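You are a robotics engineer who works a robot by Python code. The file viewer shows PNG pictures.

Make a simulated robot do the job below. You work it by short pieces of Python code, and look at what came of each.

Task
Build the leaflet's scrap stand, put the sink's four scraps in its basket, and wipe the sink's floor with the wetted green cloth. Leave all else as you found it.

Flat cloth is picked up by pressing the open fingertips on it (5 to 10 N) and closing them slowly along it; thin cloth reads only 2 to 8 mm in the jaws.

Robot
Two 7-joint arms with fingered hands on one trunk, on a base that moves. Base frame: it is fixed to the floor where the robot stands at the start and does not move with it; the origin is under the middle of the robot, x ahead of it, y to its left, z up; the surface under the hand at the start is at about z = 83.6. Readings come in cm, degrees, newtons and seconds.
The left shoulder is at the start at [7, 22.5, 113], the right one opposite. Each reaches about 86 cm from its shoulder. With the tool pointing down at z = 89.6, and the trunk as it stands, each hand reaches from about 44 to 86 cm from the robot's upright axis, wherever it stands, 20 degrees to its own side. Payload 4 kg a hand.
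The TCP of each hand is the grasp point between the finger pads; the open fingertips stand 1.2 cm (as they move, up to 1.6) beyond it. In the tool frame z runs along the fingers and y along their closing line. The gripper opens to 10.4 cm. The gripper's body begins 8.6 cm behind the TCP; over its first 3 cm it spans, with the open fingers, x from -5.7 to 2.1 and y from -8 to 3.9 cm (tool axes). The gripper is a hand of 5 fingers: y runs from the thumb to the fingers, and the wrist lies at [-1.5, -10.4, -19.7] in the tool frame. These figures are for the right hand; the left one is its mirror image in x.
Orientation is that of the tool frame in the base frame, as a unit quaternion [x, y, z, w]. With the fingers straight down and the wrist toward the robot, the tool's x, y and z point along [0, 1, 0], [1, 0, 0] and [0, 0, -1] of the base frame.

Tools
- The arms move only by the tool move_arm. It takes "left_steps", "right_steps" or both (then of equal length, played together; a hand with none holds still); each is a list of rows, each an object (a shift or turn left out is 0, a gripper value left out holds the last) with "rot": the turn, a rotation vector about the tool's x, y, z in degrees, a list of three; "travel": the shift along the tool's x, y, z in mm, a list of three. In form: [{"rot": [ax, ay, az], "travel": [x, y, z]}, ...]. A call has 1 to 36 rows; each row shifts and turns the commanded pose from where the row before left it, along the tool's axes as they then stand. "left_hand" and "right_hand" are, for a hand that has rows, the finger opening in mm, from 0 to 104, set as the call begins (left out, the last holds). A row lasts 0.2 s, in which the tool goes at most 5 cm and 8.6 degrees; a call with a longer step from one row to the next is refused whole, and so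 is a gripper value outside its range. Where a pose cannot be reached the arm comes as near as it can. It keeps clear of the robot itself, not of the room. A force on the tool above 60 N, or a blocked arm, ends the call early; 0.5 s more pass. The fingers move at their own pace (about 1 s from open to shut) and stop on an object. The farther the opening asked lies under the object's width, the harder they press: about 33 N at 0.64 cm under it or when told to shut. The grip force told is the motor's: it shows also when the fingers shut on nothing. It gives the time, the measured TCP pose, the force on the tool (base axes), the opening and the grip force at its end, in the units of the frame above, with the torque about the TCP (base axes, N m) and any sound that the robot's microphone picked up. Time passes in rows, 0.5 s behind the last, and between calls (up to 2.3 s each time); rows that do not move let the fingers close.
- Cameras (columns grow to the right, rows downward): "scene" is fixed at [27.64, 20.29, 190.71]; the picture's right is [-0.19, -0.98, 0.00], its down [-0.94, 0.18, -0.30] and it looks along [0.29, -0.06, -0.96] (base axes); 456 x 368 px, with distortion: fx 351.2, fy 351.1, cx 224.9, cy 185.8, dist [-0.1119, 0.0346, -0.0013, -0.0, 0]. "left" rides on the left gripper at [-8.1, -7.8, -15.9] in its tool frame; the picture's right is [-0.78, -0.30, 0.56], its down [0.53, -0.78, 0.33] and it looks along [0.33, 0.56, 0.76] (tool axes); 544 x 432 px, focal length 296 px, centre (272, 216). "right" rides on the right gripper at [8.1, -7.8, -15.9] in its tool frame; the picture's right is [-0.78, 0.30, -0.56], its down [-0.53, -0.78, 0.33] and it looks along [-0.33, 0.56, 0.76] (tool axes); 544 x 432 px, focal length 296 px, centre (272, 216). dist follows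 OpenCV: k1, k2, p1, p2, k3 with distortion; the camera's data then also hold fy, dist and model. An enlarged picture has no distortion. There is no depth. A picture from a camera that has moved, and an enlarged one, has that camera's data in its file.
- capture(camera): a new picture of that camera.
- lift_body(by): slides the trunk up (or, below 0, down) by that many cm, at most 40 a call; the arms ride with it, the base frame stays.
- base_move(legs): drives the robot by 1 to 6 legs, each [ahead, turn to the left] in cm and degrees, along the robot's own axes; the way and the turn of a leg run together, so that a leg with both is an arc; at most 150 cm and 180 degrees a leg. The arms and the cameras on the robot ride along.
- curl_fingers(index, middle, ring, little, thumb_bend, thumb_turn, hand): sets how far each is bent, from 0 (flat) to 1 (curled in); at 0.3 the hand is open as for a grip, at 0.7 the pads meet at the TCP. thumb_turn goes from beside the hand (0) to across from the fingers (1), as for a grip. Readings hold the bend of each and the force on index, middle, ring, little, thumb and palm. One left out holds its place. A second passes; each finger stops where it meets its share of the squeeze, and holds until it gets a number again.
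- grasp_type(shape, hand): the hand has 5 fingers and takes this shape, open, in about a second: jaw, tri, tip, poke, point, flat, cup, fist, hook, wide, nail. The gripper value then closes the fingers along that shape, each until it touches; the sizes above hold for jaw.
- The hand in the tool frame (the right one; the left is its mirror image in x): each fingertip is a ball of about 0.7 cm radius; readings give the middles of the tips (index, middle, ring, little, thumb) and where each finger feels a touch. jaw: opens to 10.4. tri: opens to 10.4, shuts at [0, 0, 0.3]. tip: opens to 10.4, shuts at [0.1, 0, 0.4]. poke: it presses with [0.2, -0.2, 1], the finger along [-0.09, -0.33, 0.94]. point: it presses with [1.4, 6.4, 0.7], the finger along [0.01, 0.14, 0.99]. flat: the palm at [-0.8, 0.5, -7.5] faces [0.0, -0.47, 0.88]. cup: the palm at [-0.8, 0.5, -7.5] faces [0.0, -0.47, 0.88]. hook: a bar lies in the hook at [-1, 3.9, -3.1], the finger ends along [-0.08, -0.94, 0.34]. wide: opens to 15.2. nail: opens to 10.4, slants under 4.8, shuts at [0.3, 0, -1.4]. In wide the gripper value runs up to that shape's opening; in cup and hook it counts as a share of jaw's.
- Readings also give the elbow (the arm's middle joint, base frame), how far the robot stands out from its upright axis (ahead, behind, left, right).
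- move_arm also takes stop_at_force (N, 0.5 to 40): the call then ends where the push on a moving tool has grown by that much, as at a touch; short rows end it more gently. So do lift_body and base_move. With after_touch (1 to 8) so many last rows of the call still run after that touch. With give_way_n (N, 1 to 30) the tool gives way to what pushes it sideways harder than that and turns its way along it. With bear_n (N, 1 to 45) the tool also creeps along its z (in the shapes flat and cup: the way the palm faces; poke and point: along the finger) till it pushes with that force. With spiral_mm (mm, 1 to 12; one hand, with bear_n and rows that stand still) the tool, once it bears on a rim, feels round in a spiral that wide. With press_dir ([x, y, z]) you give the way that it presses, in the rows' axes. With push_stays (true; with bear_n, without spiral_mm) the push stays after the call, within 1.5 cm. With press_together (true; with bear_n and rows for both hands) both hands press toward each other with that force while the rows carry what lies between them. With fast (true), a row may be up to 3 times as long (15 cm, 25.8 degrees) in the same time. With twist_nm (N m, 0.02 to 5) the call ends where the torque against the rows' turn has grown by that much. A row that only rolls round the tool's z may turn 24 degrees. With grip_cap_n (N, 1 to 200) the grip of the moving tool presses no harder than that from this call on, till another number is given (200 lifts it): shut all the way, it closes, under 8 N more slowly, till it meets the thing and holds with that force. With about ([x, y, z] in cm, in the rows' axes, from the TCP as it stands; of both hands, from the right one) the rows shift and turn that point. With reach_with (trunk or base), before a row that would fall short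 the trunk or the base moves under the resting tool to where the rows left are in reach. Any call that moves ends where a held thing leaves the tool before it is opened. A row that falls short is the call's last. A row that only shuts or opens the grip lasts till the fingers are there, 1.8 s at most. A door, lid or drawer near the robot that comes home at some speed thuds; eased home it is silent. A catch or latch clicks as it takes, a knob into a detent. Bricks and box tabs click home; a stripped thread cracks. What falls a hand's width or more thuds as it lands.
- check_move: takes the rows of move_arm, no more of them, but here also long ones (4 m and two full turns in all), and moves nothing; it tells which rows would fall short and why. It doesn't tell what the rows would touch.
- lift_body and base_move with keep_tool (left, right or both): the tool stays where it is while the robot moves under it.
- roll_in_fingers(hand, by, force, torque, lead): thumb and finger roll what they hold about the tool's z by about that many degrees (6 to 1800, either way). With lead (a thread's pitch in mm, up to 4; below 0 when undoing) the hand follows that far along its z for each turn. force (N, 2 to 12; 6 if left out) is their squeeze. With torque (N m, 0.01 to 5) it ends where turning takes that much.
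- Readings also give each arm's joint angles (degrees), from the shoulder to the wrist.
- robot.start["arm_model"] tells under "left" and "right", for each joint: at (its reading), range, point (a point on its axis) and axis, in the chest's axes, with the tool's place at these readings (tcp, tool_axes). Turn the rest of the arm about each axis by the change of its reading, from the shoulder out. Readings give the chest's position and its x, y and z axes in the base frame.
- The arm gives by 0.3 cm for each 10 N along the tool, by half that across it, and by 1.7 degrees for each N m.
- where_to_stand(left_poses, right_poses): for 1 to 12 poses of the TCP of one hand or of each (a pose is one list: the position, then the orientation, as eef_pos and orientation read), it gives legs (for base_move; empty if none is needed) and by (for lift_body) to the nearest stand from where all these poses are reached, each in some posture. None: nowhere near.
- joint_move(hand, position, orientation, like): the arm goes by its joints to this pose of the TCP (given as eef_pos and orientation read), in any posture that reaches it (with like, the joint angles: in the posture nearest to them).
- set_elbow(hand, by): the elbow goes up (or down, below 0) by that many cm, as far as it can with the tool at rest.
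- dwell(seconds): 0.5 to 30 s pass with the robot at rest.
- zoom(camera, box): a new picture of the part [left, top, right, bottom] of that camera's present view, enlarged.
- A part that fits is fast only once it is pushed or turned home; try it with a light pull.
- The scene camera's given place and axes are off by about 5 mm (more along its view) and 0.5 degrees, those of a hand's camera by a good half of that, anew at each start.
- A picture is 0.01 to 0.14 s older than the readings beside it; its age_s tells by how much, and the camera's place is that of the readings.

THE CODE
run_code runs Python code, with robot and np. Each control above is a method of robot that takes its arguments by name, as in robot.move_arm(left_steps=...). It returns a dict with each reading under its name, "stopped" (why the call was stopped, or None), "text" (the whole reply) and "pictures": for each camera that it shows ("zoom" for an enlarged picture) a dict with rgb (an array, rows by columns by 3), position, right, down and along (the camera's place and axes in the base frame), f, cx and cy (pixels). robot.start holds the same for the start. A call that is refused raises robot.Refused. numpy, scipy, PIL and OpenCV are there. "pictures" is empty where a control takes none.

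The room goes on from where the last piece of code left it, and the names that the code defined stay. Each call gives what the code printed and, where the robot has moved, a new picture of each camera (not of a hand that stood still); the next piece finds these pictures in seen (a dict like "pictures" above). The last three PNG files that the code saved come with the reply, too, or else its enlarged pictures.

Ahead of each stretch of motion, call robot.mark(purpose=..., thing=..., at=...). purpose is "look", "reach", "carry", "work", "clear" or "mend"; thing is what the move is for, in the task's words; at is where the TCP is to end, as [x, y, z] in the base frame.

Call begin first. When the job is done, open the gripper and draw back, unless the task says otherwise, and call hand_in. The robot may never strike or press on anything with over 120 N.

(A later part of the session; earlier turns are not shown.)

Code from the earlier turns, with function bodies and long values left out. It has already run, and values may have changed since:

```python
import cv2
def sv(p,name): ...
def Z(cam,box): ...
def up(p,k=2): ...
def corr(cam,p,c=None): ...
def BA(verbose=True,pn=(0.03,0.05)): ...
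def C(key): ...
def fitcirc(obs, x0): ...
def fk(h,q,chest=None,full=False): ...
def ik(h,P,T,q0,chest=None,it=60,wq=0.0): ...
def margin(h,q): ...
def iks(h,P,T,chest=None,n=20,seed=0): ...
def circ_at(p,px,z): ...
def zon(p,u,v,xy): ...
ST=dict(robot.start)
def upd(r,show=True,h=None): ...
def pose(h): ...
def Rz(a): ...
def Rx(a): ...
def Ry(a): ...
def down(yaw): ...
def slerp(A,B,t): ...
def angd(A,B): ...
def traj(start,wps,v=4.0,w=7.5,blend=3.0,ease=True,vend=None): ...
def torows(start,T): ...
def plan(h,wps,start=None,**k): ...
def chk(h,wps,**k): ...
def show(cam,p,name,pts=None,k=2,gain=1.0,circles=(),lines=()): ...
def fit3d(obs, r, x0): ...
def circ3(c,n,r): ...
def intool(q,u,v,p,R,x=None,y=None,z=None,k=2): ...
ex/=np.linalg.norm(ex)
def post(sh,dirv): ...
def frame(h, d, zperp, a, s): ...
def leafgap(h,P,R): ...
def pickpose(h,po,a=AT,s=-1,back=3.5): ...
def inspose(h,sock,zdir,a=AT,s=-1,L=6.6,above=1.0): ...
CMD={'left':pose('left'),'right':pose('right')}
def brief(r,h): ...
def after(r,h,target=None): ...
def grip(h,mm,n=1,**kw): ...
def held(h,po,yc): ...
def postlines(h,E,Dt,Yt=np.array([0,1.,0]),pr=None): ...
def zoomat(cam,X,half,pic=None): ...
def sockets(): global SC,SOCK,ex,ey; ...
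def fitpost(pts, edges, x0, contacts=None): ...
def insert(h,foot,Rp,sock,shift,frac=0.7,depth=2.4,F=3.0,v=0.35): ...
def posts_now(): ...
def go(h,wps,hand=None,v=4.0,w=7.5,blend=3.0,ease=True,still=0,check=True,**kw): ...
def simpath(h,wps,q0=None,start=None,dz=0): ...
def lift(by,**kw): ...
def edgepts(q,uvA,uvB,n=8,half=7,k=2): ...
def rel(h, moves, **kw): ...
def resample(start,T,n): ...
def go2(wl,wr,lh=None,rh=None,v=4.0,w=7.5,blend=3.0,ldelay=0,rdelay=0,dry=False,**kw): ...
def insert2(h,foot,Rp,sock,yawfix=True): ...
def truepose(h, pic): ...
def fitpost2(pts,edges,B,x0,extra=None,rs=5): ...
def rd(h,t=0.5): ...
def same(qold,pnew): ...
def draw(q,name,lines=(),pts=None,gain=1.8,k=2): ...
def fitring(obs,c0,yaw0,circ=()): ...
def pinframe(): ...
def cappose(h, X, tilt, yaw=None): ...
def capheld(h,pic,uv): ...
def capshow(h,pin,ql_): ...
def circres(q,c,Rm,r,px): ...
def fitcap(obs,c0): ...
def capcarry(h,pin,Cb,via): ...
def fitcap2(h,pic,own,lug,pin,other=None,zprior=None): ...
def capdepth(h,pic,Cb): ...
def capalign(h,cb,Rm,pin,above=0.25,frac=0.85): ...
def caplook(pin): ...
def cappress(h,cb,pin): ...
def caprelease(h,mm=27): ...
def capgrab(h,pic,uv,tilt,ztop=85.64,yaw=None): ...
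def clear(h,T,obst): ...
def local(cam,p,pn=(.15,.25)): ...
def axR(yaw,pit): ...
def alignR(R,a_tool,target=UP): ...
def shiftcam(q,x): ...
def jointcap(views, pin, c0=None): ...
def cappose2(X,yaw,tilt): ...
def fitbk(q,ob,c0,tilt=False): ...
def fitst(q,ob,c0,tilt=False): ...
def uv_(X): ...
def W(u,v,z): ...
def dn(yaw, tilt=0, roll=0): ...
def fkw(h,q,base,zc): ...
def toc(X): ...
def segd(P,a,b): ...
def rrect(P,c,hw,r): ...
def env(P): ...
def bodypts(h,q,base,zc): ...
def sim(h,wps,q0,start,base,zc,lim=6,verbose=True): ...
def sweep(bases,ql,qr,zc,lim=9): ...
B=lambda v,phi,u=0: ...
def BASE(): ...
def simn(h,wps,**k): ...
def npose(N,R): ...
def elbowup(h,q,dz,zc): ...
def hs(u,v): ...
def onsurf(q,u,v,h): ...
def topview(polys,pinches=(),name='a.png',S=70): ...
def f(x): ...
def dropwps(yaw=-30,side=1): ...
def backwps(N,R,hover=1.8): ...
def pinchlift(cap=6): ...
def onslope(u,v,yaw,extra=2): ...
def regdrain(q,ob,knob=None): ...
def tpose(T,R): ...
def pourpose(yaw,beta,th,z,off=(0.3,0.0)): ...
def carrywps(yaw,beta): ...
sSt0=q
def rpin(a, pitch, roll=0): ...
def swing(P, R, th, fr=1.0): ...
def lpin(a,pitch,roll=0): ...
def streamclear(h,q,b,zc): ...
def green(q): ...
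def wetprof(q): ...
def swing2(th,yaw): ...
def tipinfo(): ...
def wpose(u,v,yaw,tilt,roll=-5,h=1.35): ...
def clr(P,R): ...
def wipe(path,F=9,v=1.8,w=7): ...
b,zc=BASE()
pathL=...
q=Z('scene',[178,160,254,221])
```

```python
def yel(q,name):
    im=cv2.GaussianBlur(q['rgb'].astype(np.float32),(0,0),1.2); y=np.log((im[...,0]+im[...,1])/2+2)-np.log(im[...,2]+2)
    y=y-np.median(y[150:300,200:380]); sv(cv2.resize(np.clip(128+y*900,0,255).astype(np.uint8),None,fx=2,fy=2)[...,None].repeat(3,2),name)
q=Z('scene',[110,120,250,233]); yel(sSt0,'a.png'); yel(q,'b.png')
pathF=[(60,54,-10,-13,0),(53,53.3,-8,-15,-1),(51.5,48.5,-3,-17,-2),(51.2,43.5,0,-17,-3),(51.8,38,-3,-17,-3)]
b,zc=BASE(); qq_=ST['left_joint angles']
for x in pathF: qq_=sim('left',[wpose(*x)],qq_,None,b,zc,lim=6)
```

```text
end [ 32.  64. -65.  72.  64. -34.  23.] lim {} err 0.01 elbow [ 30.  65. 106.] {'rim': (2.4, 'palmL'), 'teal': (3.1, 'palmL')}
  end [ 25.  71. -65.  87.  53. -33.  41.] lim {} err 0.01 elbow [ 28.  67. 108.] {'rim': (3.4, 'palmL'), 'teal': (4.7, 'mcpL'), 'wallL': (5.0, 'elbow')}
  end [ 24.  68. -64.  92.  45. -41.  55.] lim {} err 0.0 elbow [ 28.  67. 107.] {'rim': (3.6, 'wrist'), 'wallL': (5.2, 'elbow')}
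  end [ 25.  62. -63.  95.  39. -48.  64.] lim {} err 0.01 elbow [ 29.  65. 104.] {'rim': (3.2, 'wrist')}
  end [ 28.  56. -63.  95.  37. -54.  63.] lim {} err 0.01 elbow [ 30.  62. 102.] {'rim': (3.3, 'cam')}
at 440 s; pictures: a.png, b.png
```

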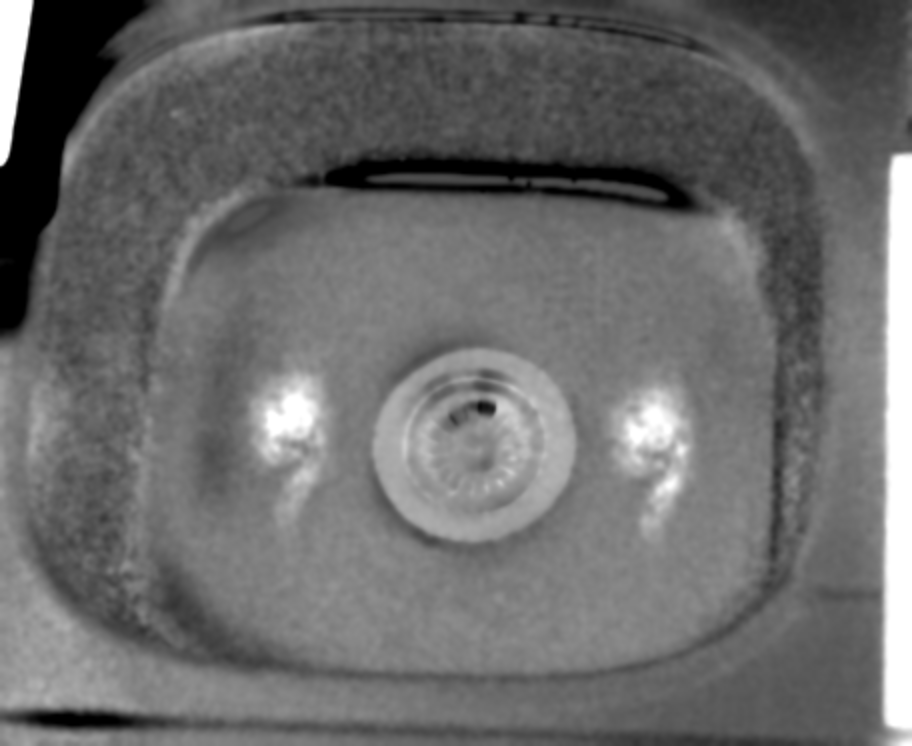

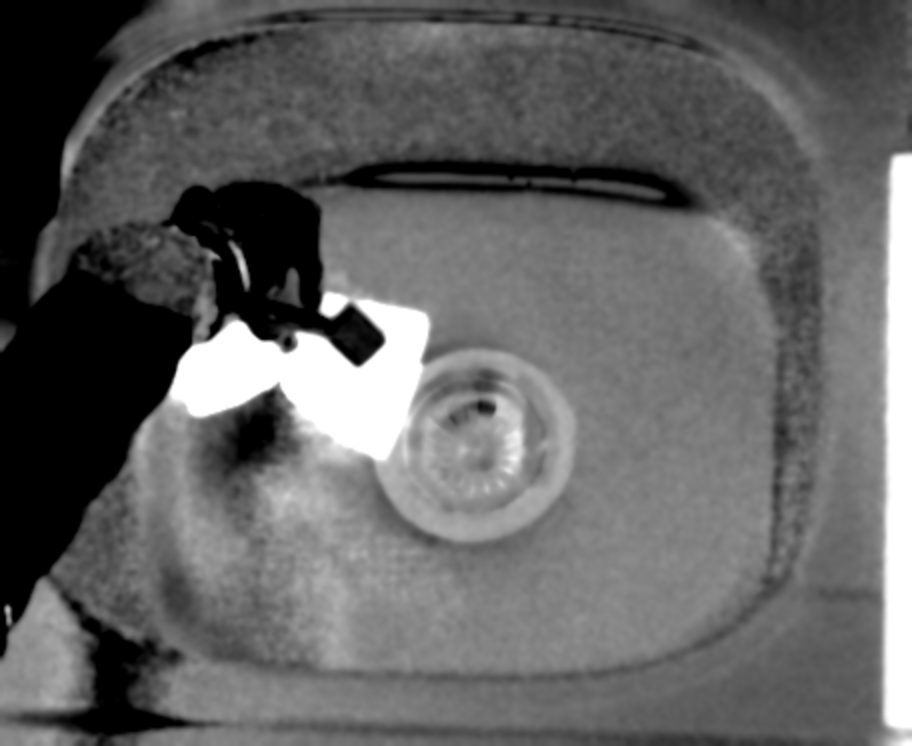

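```python
q=wipe(pathF,F=9)
yel(q,'c.png')
```

```text
end [ 28.  56. -64.  94.  37. -53.  63.] lim {} err 0.01 elbow [ 30.  62. 102.] {'rim': (2.4, 'palmL'), 'teal': (3.1, 'palmL')}
t=444.2 left pos=[58.89, 24.53, 66.57] F=[1.5, 3.4, 9.4] T=[0.0, -0.02, -0.04] w=0.0 gf=33.0 ff=[0.0, 0.0, 0.0, 0.0, 0.1, 0.1] q=[25.7, 54.9, -60.3, 94.3, 35.7, -53.8, 62.0] elbow=[43.46, 53.79, 101.46] chest=[4.19, 20.25, 119.39]
  err [ 0.2   0.13 -0.1 ] 0.43 rows 17
[[52.03, 36.54, 66.04], [52.01, 38.62, 66.11], [51.78, 39.95, 66.48], [52.41, 41.53, 67.53], [50.58, 37.45, 66.55]] [0.3, 0.47, 0.9, 2.09, 0.81]
F tool [ 3.2 -2.2 -9.3] centre y 0.2 x 0.2
at 444 s; pictures: scene, left, a.png, b.png, c.png
```

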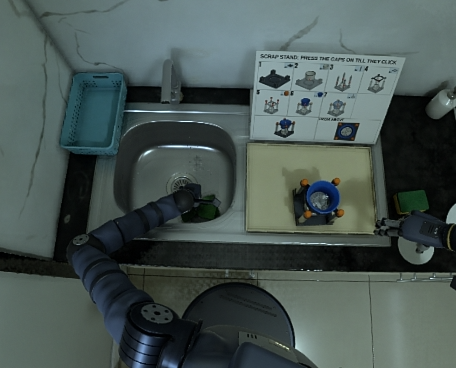

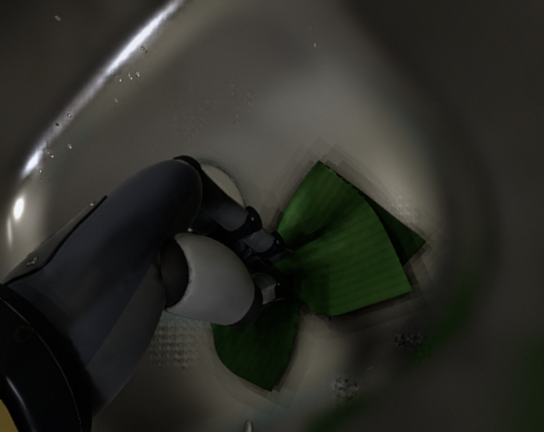

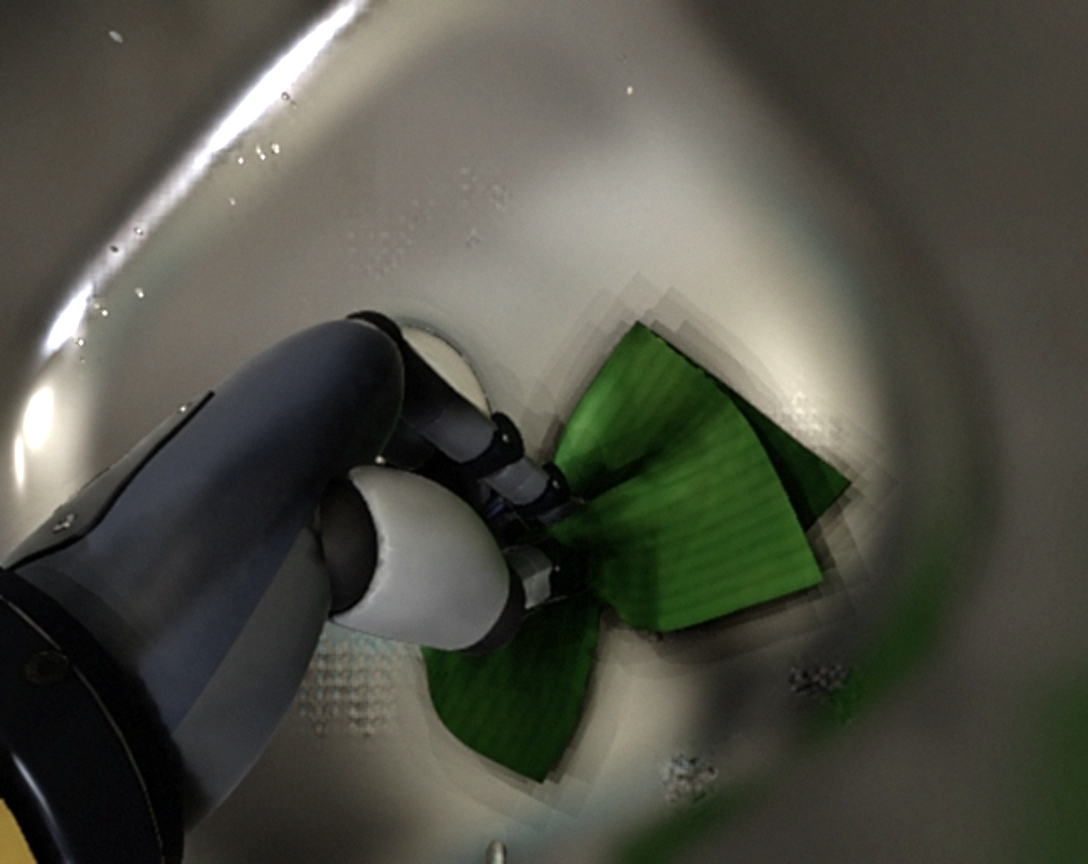

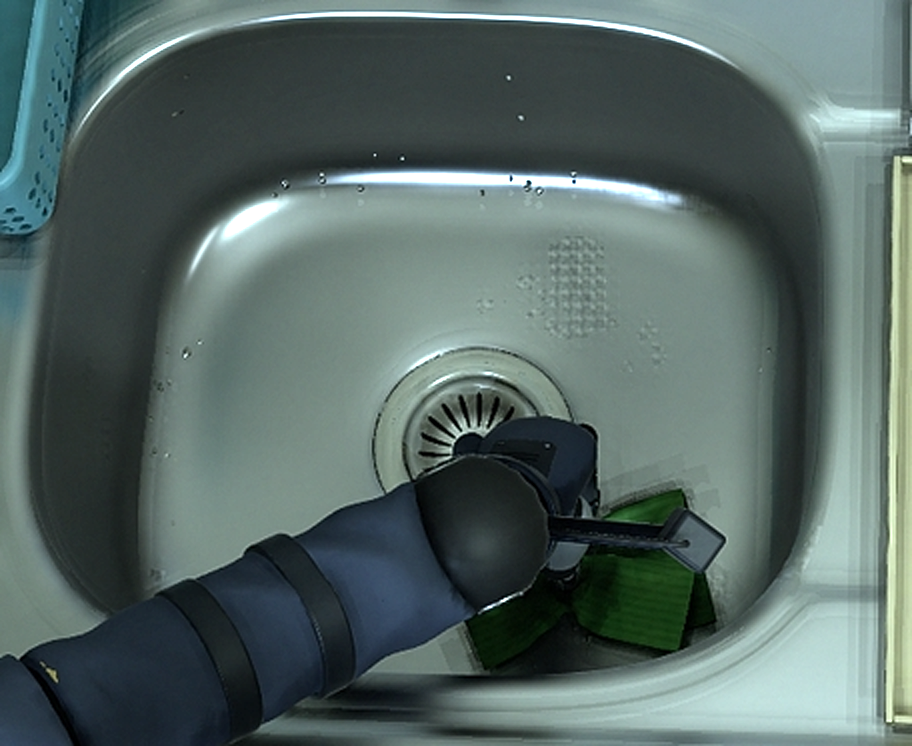

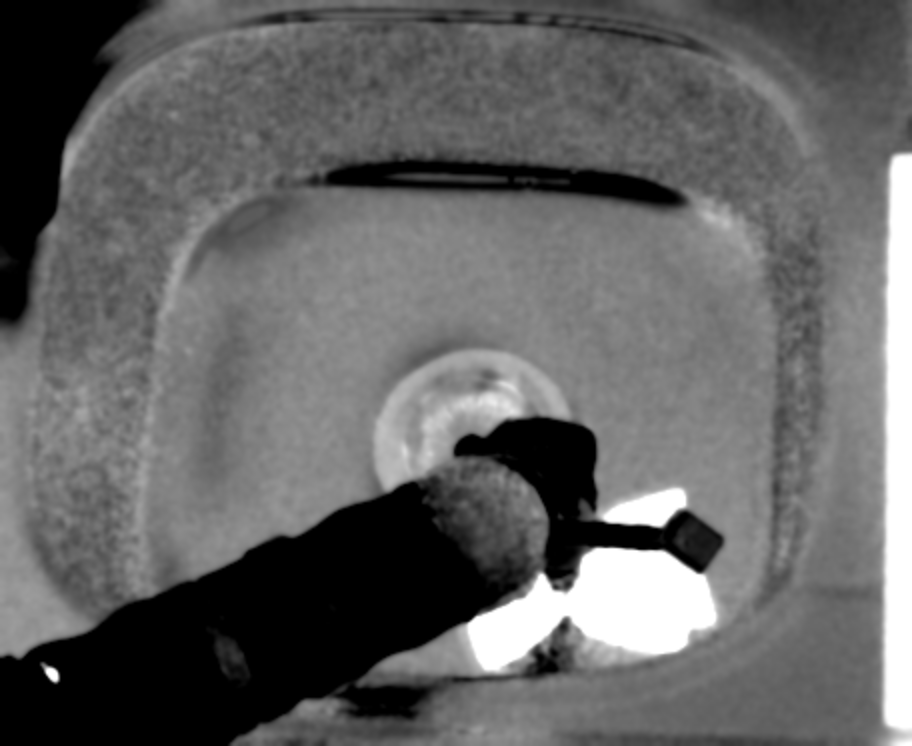

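```python
CMD['left']=pose('left'); p,R0=pose('left'); Rb=dn(3,1.5)
wp=[(p+[0,0,3]+1.0*ex,R0),(W(58,44,77),slerp(R0,Rb,.3)),(W(65,52,88),slerp(R0,Rb,.6))]
q1=simn('left',wp); b,zc=BASE()
wp2=[(W(69,57,101),Rb),(W(75.5,68.5,101),Rb),(W(76,69,86.6),Rb)]
sim('left',wp2,q1,None,b,zc)
```

```text
end [ 41.  75. -49.  93.  60. -57.  39.] lim {} err 0.01 elbow [ 29.  68. 113.] {'rim': (3.9, 'cam'), 'wallL': (4.5, 'elbow'), 'teal': (4.7, 'mcpL')}
  end [ 51.  60. -40.  40.  74. -47. -10.] lim {} err 0.0 elbow [ 35.  63. 110.] {'wallL': (3.9, 'elbow'), 'teal': (3.8, 'mcpL'), 'rim': (5.5, 'pipI')}
at 444 s; pictures: none, as the robot has not moved
```

```python
robot.mark(purpose='carry',thing='green cloth, back to its teal basket',at=[float(x) for x in W(76,69,86.3)])
r=go('left',wp,v=3.5,w=6,blend=4)
pl=robot.capture(camera='left')['pictures']['left']; show('left',pl,'a.png',gain=1.8)
q=Z('scene',[100,100,250,233]); sv(np.clip(up(q,2)*1.6,0,255).astype(np.uint8),'b.png')
```

```text
t=447.5 left pos=[75.36, 35.57, 87.46] F=[-0.1, 1.2, -0.8] T=[-0.02, 0.01, -0.03] w=0.0 gf=32.8 ff=[0.1, 0.0, 0.0, 0.0, 0.0, 0.0] q=[39.0, 74.3, -47.3, 92.3, 59.8, -57.3, 38.4] elbow=[44.4, 59.11, 112.1] chest=[4.28, 20.28, 119.35]
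  err [ 0.22 -0.25 -0.54] 0.39 rows 10
at 448 s; pictures: scene, left, a.png, b.png
```

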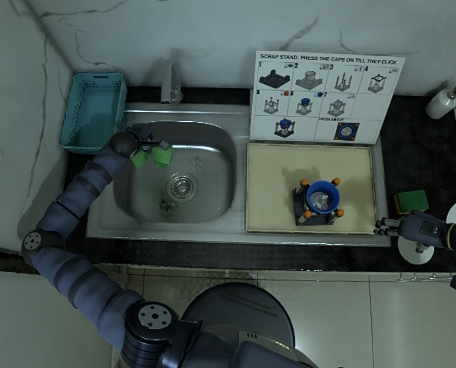

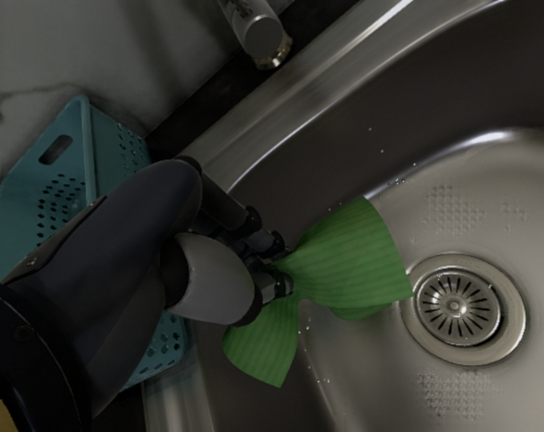

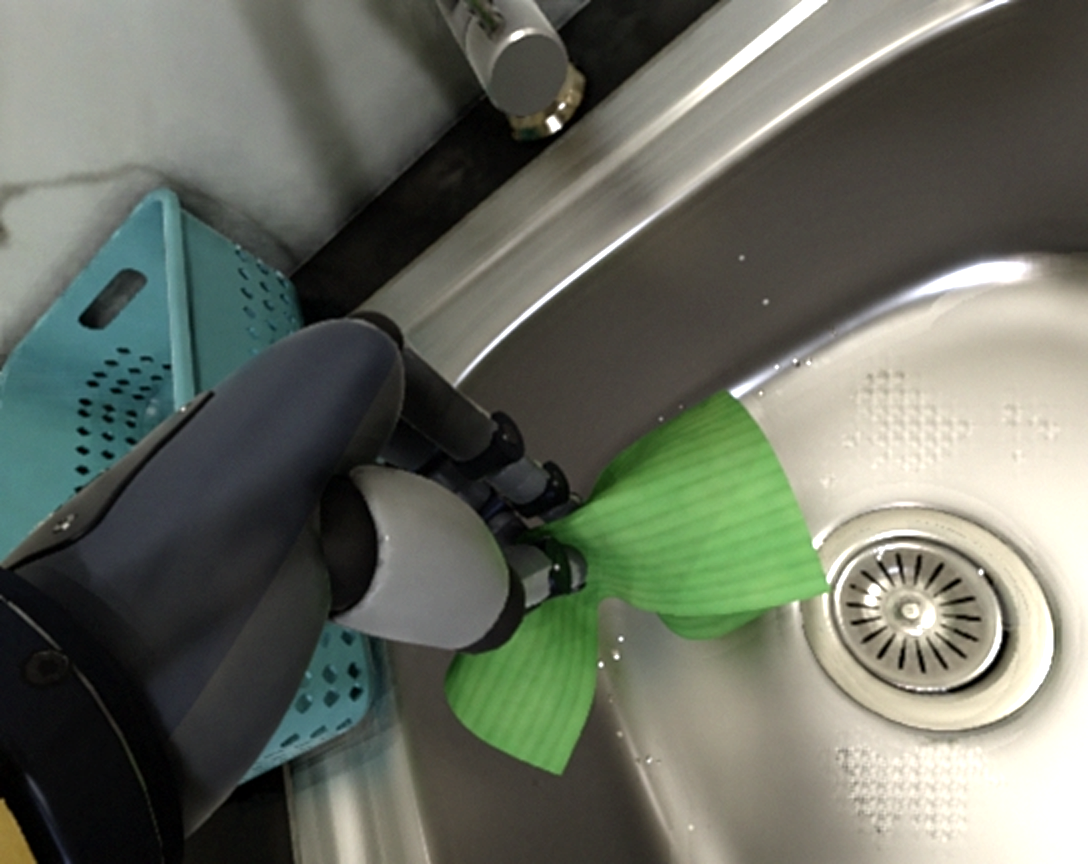

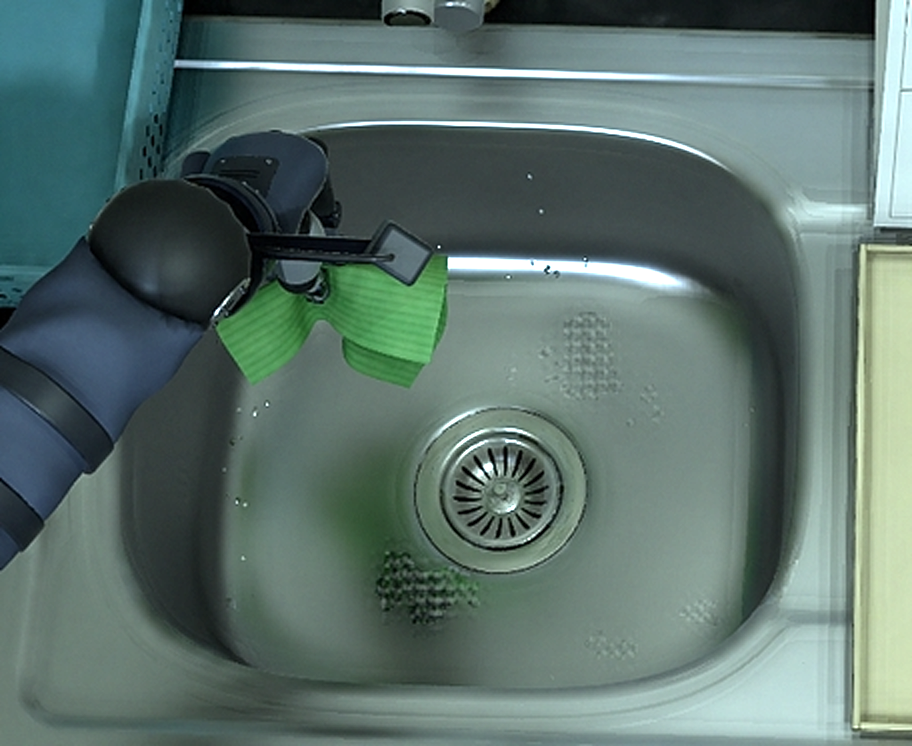

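```python
CMD['left']=pose('left')
wp2=[(W(68,53,100),slerp(pose('left')[1],Rb,.6)),(W(76,68.5,102),Rb),(W(76.5,69.7,95),Rb),(W(76.5,69.7,87.6),Rb)]
simn('left',wp2)
r=go('left',wp2,v=3.5,w=6,blend=3)
print(uv_(pose('left')[0]))
pl=robot.capture(camera='left')['pictures']['left']; show('left',pl,'a.png',gain=1.8)
q=Z('scene',[45,65,165,162]); sv(np.clip(up(q,2)*1.6,0,255).astype(np.uint8),'b.png')
```

```text
end [ 53.  59. -38.  37.  72. -49. -13.] lim {} err 0.0 elbow [ 36.  62. 110.] {'wallL': (3.7, 'mcpL'), 'teal': (3.5, 'pipL'), 'tap': (6.0, 'mcpI')}
t=451.2 left pos=[90.08, 50.53, 87.71] F=[-1.0, 0.0, -0.9] T=[-0.03, 0.04, -0.03] w=0.0 gf=32.5 ff=[0.1, 0.1, 0.1, 0.0, 0.1, 0.0] q=[52.8, 60.8, -40.2, 38.7, 74.2, -48.6, -11.6] elbow=[48.53, 52.62, 110.15] chest=[4.41, 20.18, 119.13]
  err [-0.29  0.09  0.11] 0.2 rows 14
[76.2 69.7 87.7]
at 451 s; pictures: scene, left, a.png, b.png
```

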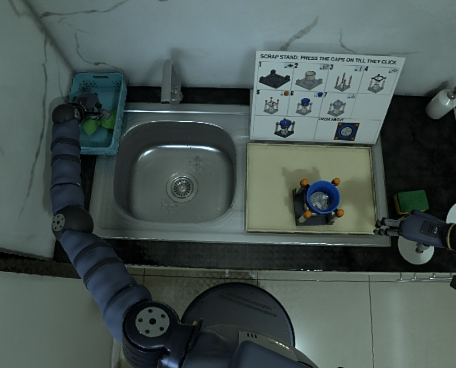

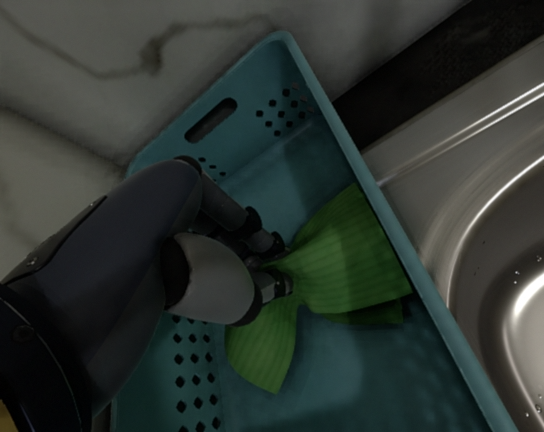

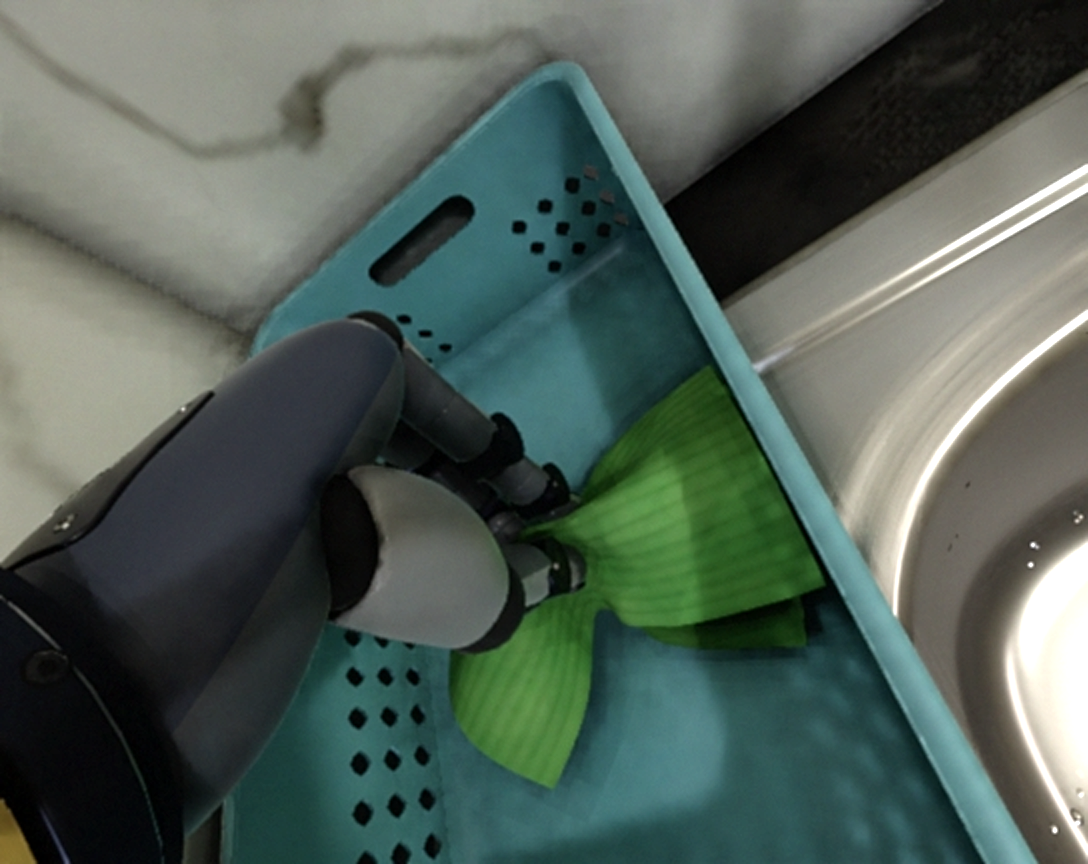

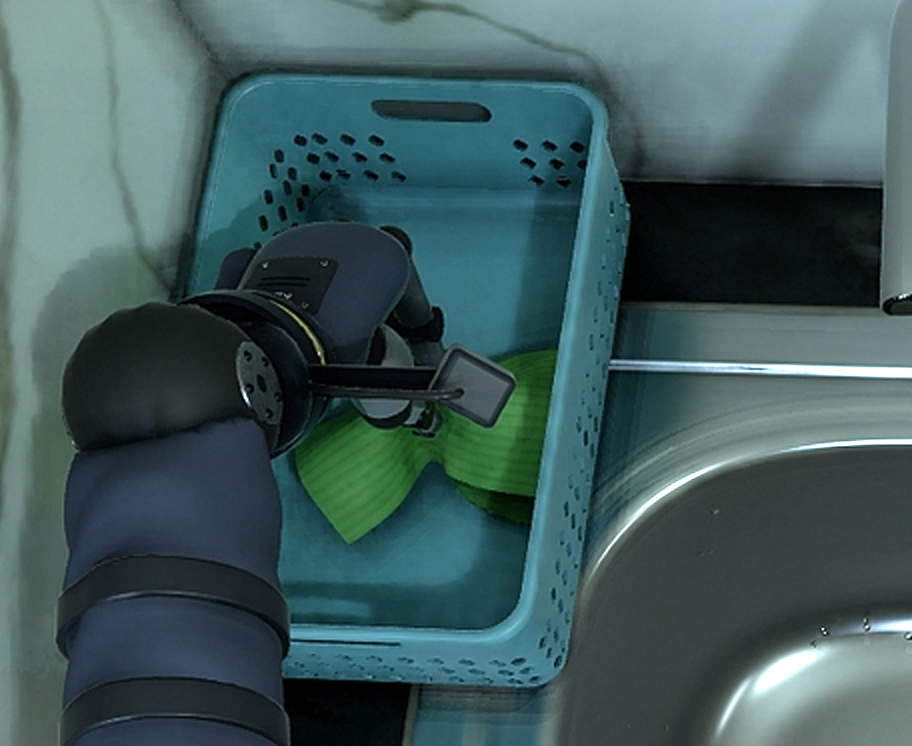

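```python
CMD['left']=pose('left')
r=go('left',[(W(77,69.5,86.5),Rb)],v=.8,stop_at_force=4)
PE=W(62,52,104)
robot.mark(purpose='clear',thing='green cloth',at=[float(x) for x in PE])
r=grip('left',64,n=2)
CMD['left']=pose('left'); p,R0=pose('left')
wp=[(p+[0,0,15],R0),(PE,dn(-15,12))]
simn('left',wp)
pl=robot.capture(camera='left')['pictures']['left']; show('left',pl,'a.png',gain=1.8)
```

```text
t=452.4 left pos=[90.86, 49.98, 86.6] F=[0.1, -0.2, 4.2] T=[0.02, 0.07, -0.03] w=0.0 gf=32.7 ff=[0.0, 0.0, 0.0, 0.0, 0.0, 0.1] q=[55.2, 57.4, -40.4, 33.1, 73.3, -47.4, -14.8] elbow=[49.73, 51.09, 109.62] chest=[4.24, 20.19, 119.06]
  err [ 0.05 -0.15  0.1 ] 0.3 rows 4
t=454.6 left pos=[90.89, 49.96, 86.65] F=[-0.22, 0.41, 0.71] T=[0.0, -0.02, 0.01] w=6.24 gf=0.0 ff=[0.0, 0.0, 0.0, 0.0, 0.0, 0.0] q=[55.0, 57.7, -40.4, 33.7, 73.1, -47.6, -14.3] elbow=[49.3, 51.45, 109.64] chest=[4.28, 20.19, 119.18]
  end [ 43.  99. -45. 111.  76. -40.  27.] lim {} err 0.01 elbow [ 21.  72. 123.] {'wallL': (0.7, 'elbow'), 'teal': (4.0, 'pipL')}
at 455 s; pictures: scene, left, a.png
```

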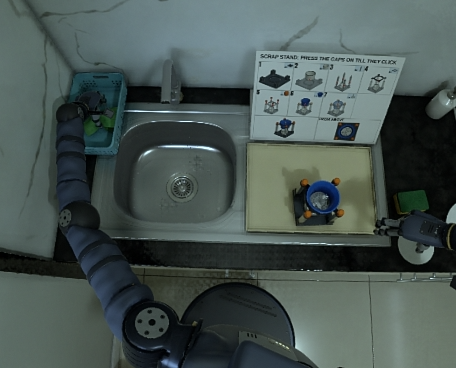

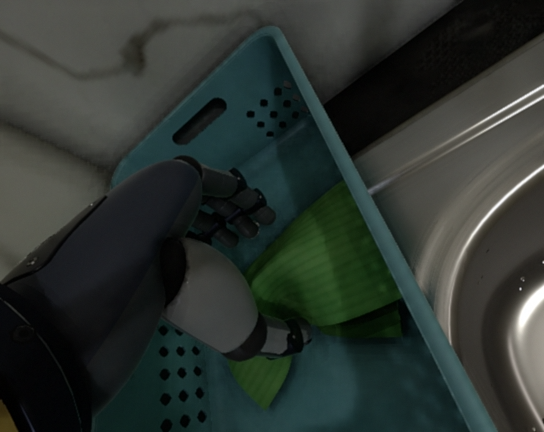

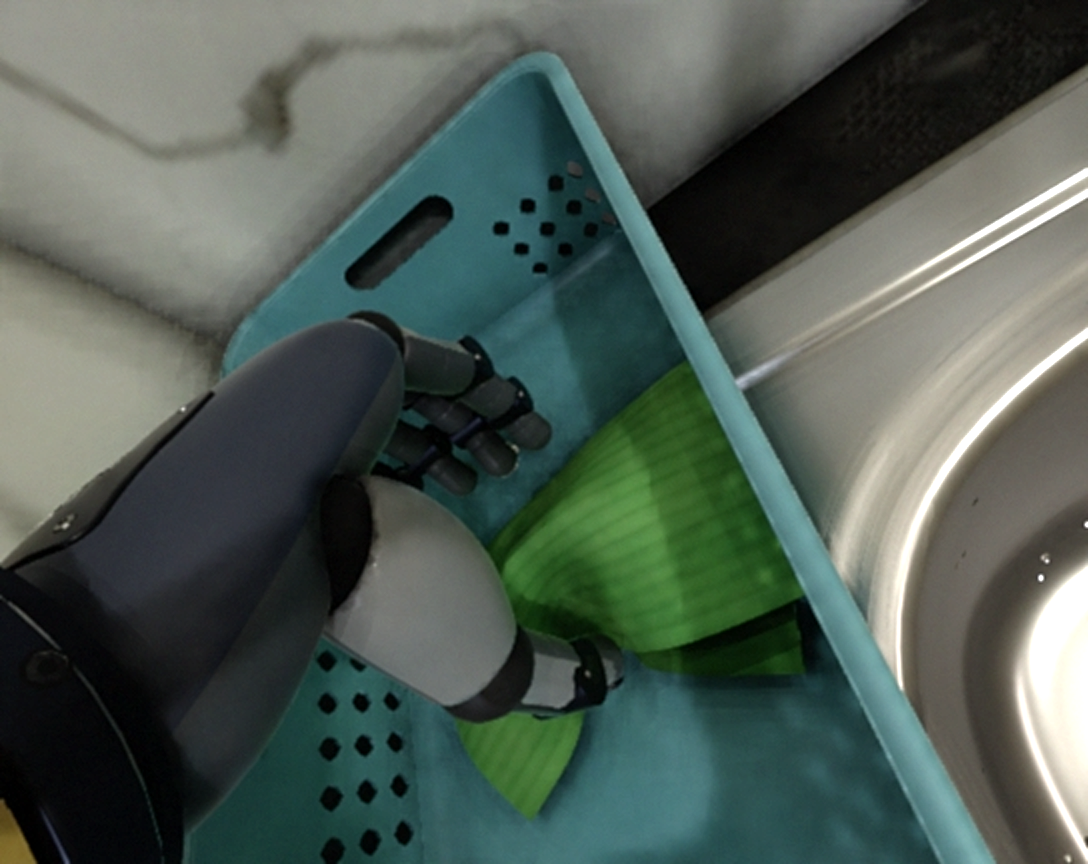

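```python
for PE,Re in ((W(72,65,107),dn(0,0)),(W(70,62,106),dn(-5,-3)),(W(74,67,108),dn(3,1.5))):
    simn('left',[(p+[0,0,13],R0),(PE,Re)],lim=12)
```

```text
end [ 66.  73. -41.  66.  70. -74.   4.] lim {} err 0.0 elbow [ 32.  67. 116.] {'rim': (7.0, 'pipI'), 'wallL': (4.1, 'mcpL'), 'wallB': (8.7, 'mcpI'), 'teal': (4.0, 'pipL')}
  end [ 64.  75. -41.  72.  73. -76.   4.] lim {} err 0.0 elbow [ 32.  67. 116.] {'rim': (6.9, 'pipI'), 'wallL': (4.1, 'mcpL'), 'wallB': (8.7, 'mcpI'), 'teal': (3.9, 'pipL')}
  end [ 71.  70. -41.  58.  66. -74.   2.] lim {} err 0.01 elbow [ 34.  65. 117.] {'rim': (6.9, 'pipI'), 'wallL': (4.1, 'mcpL'), 'wallB': (8.7, 'mcpI'), 'teal': (3.9, 'pipL')}
at 455 s; pictures: none, as the robot has not moved
```

```python
PE,Re=W(72,65,107),dn(0,0)
robot.mark(purpose='clear',thing='green cloth',at=[float(x) for x in PE])
r=go('left',[(p+[0,0,13],R0),(PE,Re)],v=3.5,blend=4)
r=robot.dwell(seconds=1.0); upd(r,False)
q=Z('scene',[45,52,245,233]); sv(np.clip(up(q,2)*1.6,0,255).astype(np.uint8),'a.png')
q=Z('scene',[235,40,405,240]); sv(np.clip(up(q,2)*1.4,0,255).astype(np.uint8),'b.png')
pl=robot.capture(camera='left')['pictures']['left']; show('left',pl,'c.png',gain=1.6,pts={'was':W(76,68.5,84.5)})
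```

```text
t=456.6 left pos=[84.71, 47.27, 106.74] F=[0.0, 0.5, 0.2] T=[0.0, 0.0, 0.0] w=6.24 gf=0.1 ff=[0.0, 0.0, 0.0, 0.0, 0.0, 0.0] q=[63.9, 73.0, -37.9, 66.7, 68.5, -74.4, 4.3] elbow=[46.79, 57.75, 115.8] chest=[4.26, 20.18, 119.18]
  err [-0.21  0.38 -0.26] 0.57 rows 8
at 458 s; pictures: scene, left, a.png, b.png, c.png
```

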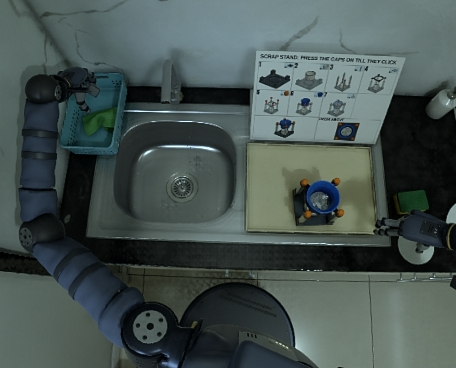

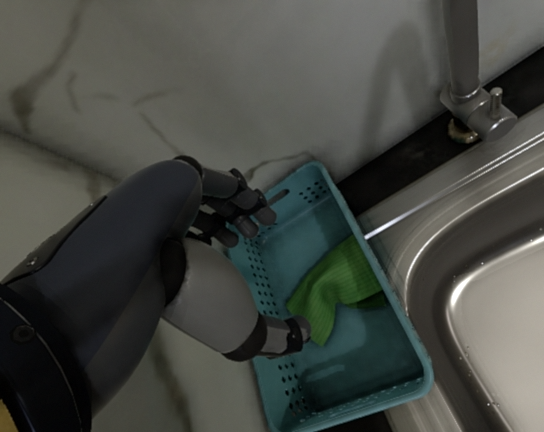

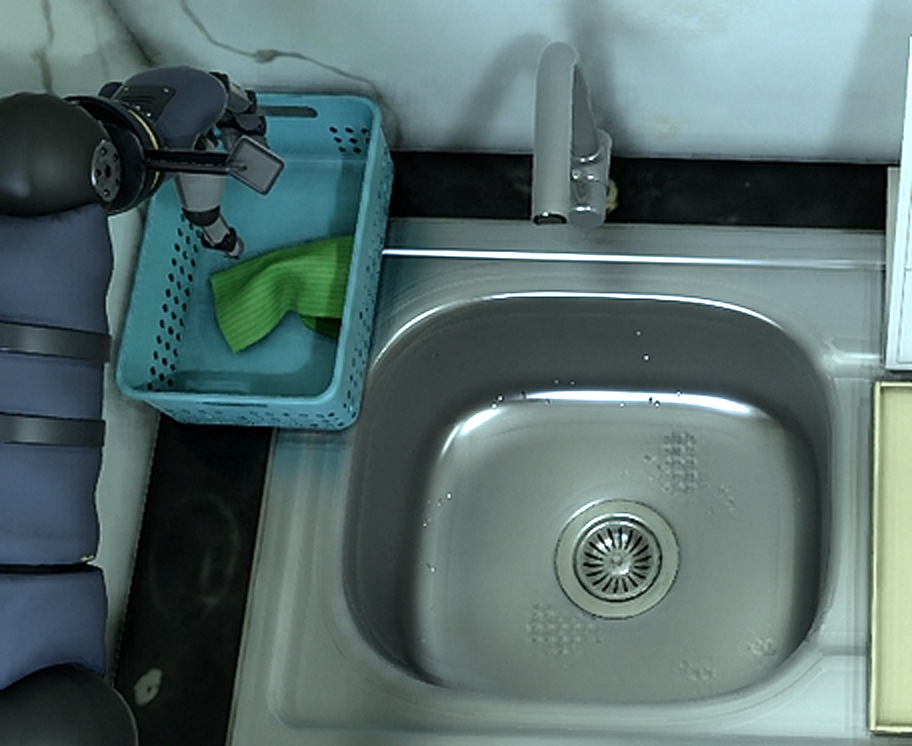

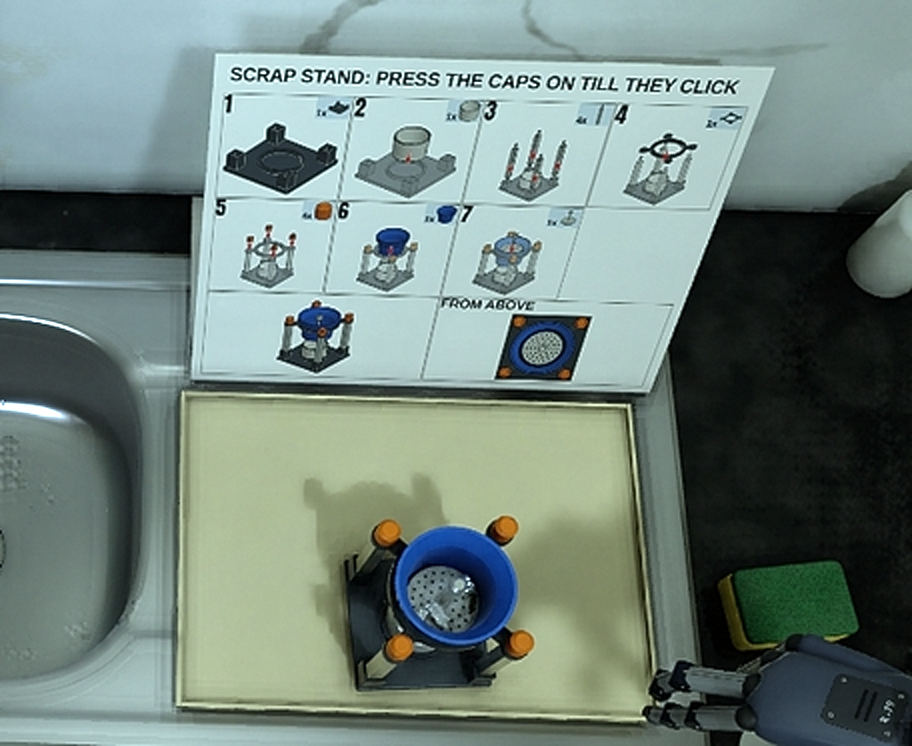

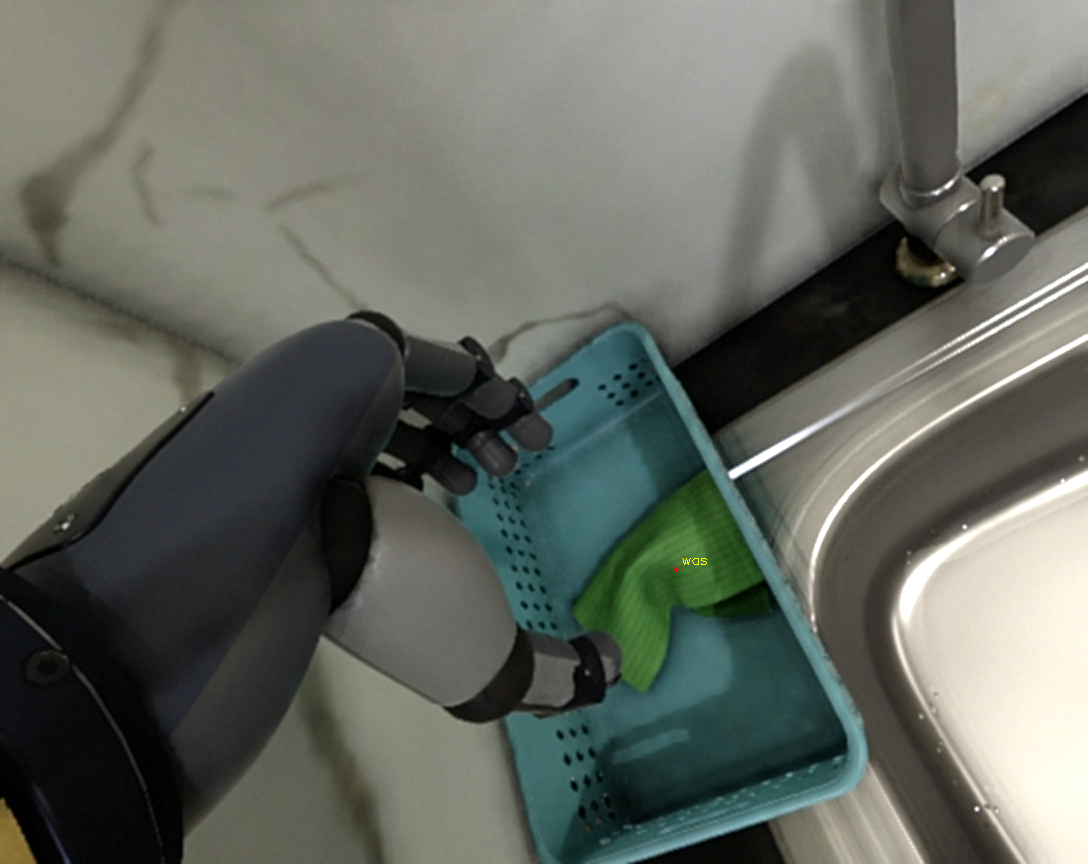

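```python
q=Z('scene',[286,165,362,226]); a=np.clip(q['rgb']*1.6,0,255).astype(np.uint8)
q2=Z('scene',[110,120,250,233]); im=cv2.GaussianBlur(q2['rgb'].astype(np.float32),(0,0),1.2); y=np.log((im[...,0]+im[...,1])/2+2)-np.log(im[...,2]+2); y-=np.median(y[150:300,200:380])
ym=np.clip(128+y*900,0,255).astype(np.uint8)[...,None].repeat(3,2)
h_=min(a.shape[0],ym.shape[0]); sv(cv2.resize(np.hstack([a[:h_],ym[:h_]]),None,fx=1.5,fy=1.5),'a.png')
now=robot.capture(camera='scene')['pictures']['scene']['rgb']; st=robot.start['pictures']['scene']['rgb']
sv(cv2.resize(np.clip(np.hstack([st,now])*1.4,0,255).astype(np.uint8),None,fx=1.6,fy=1.6),'b.png')
q3=Z('scene',[155,162,215,210]); sv(np.clip(up(q3,2)*1.5,0,255).astype(np.uint8),'c.png')
```

```text
at 458 s; pictures: a.png, b.png, c.png
```

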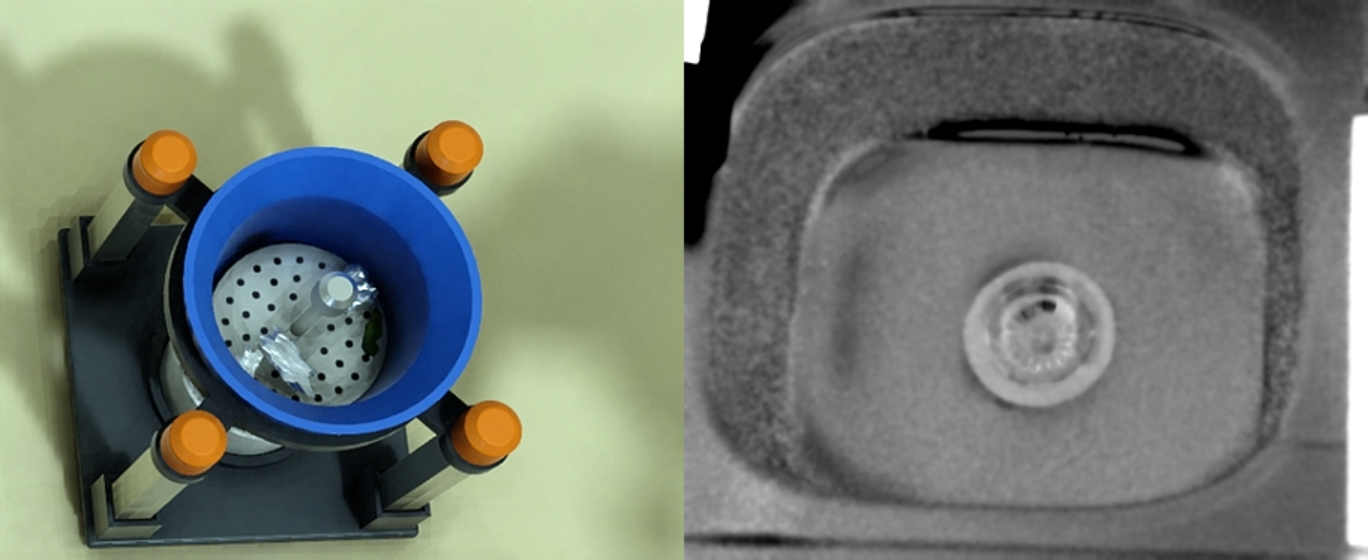

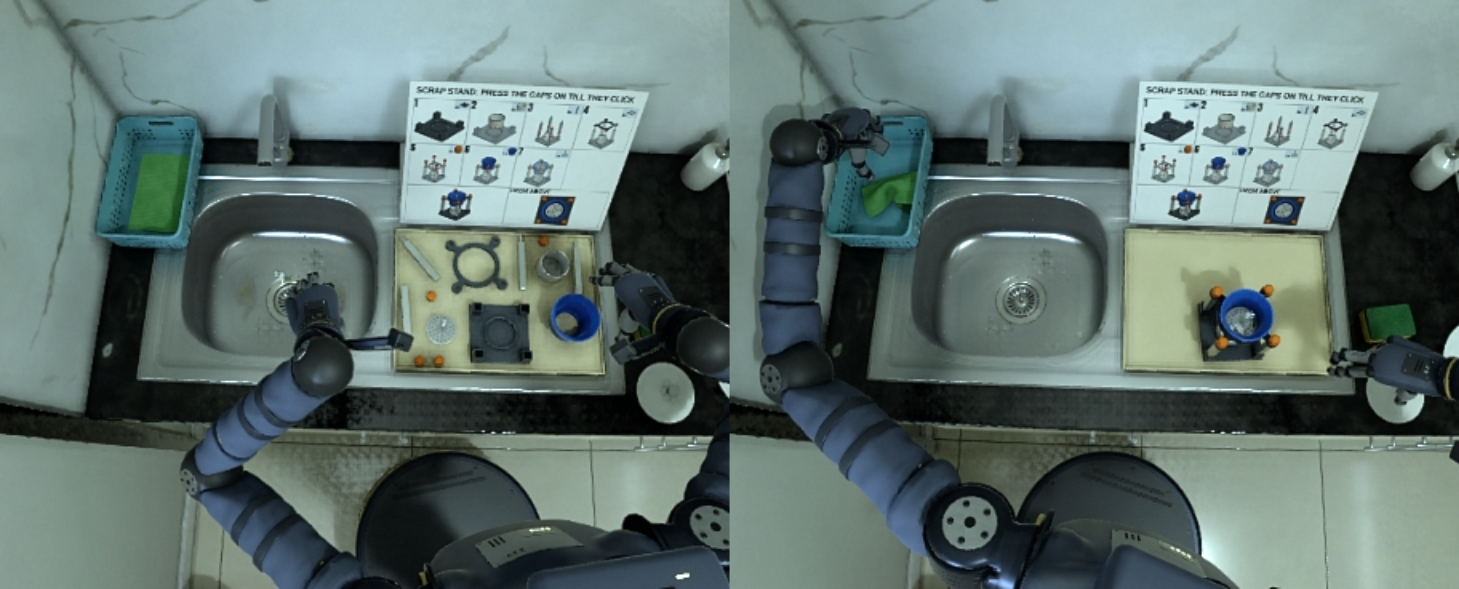

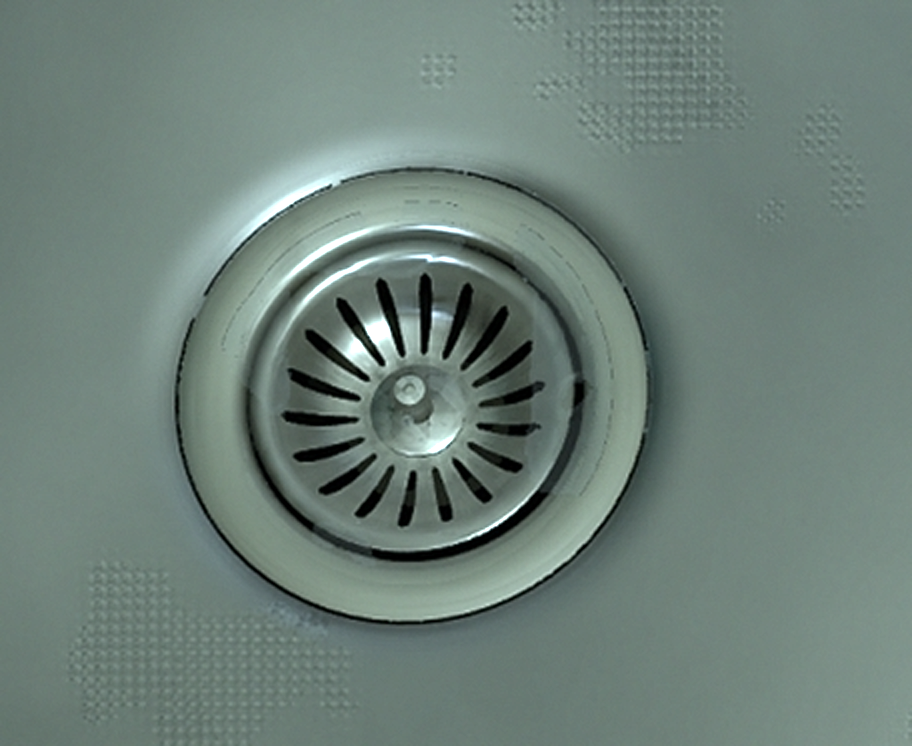

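Request:
hand_in()

```text
Handed in.
```

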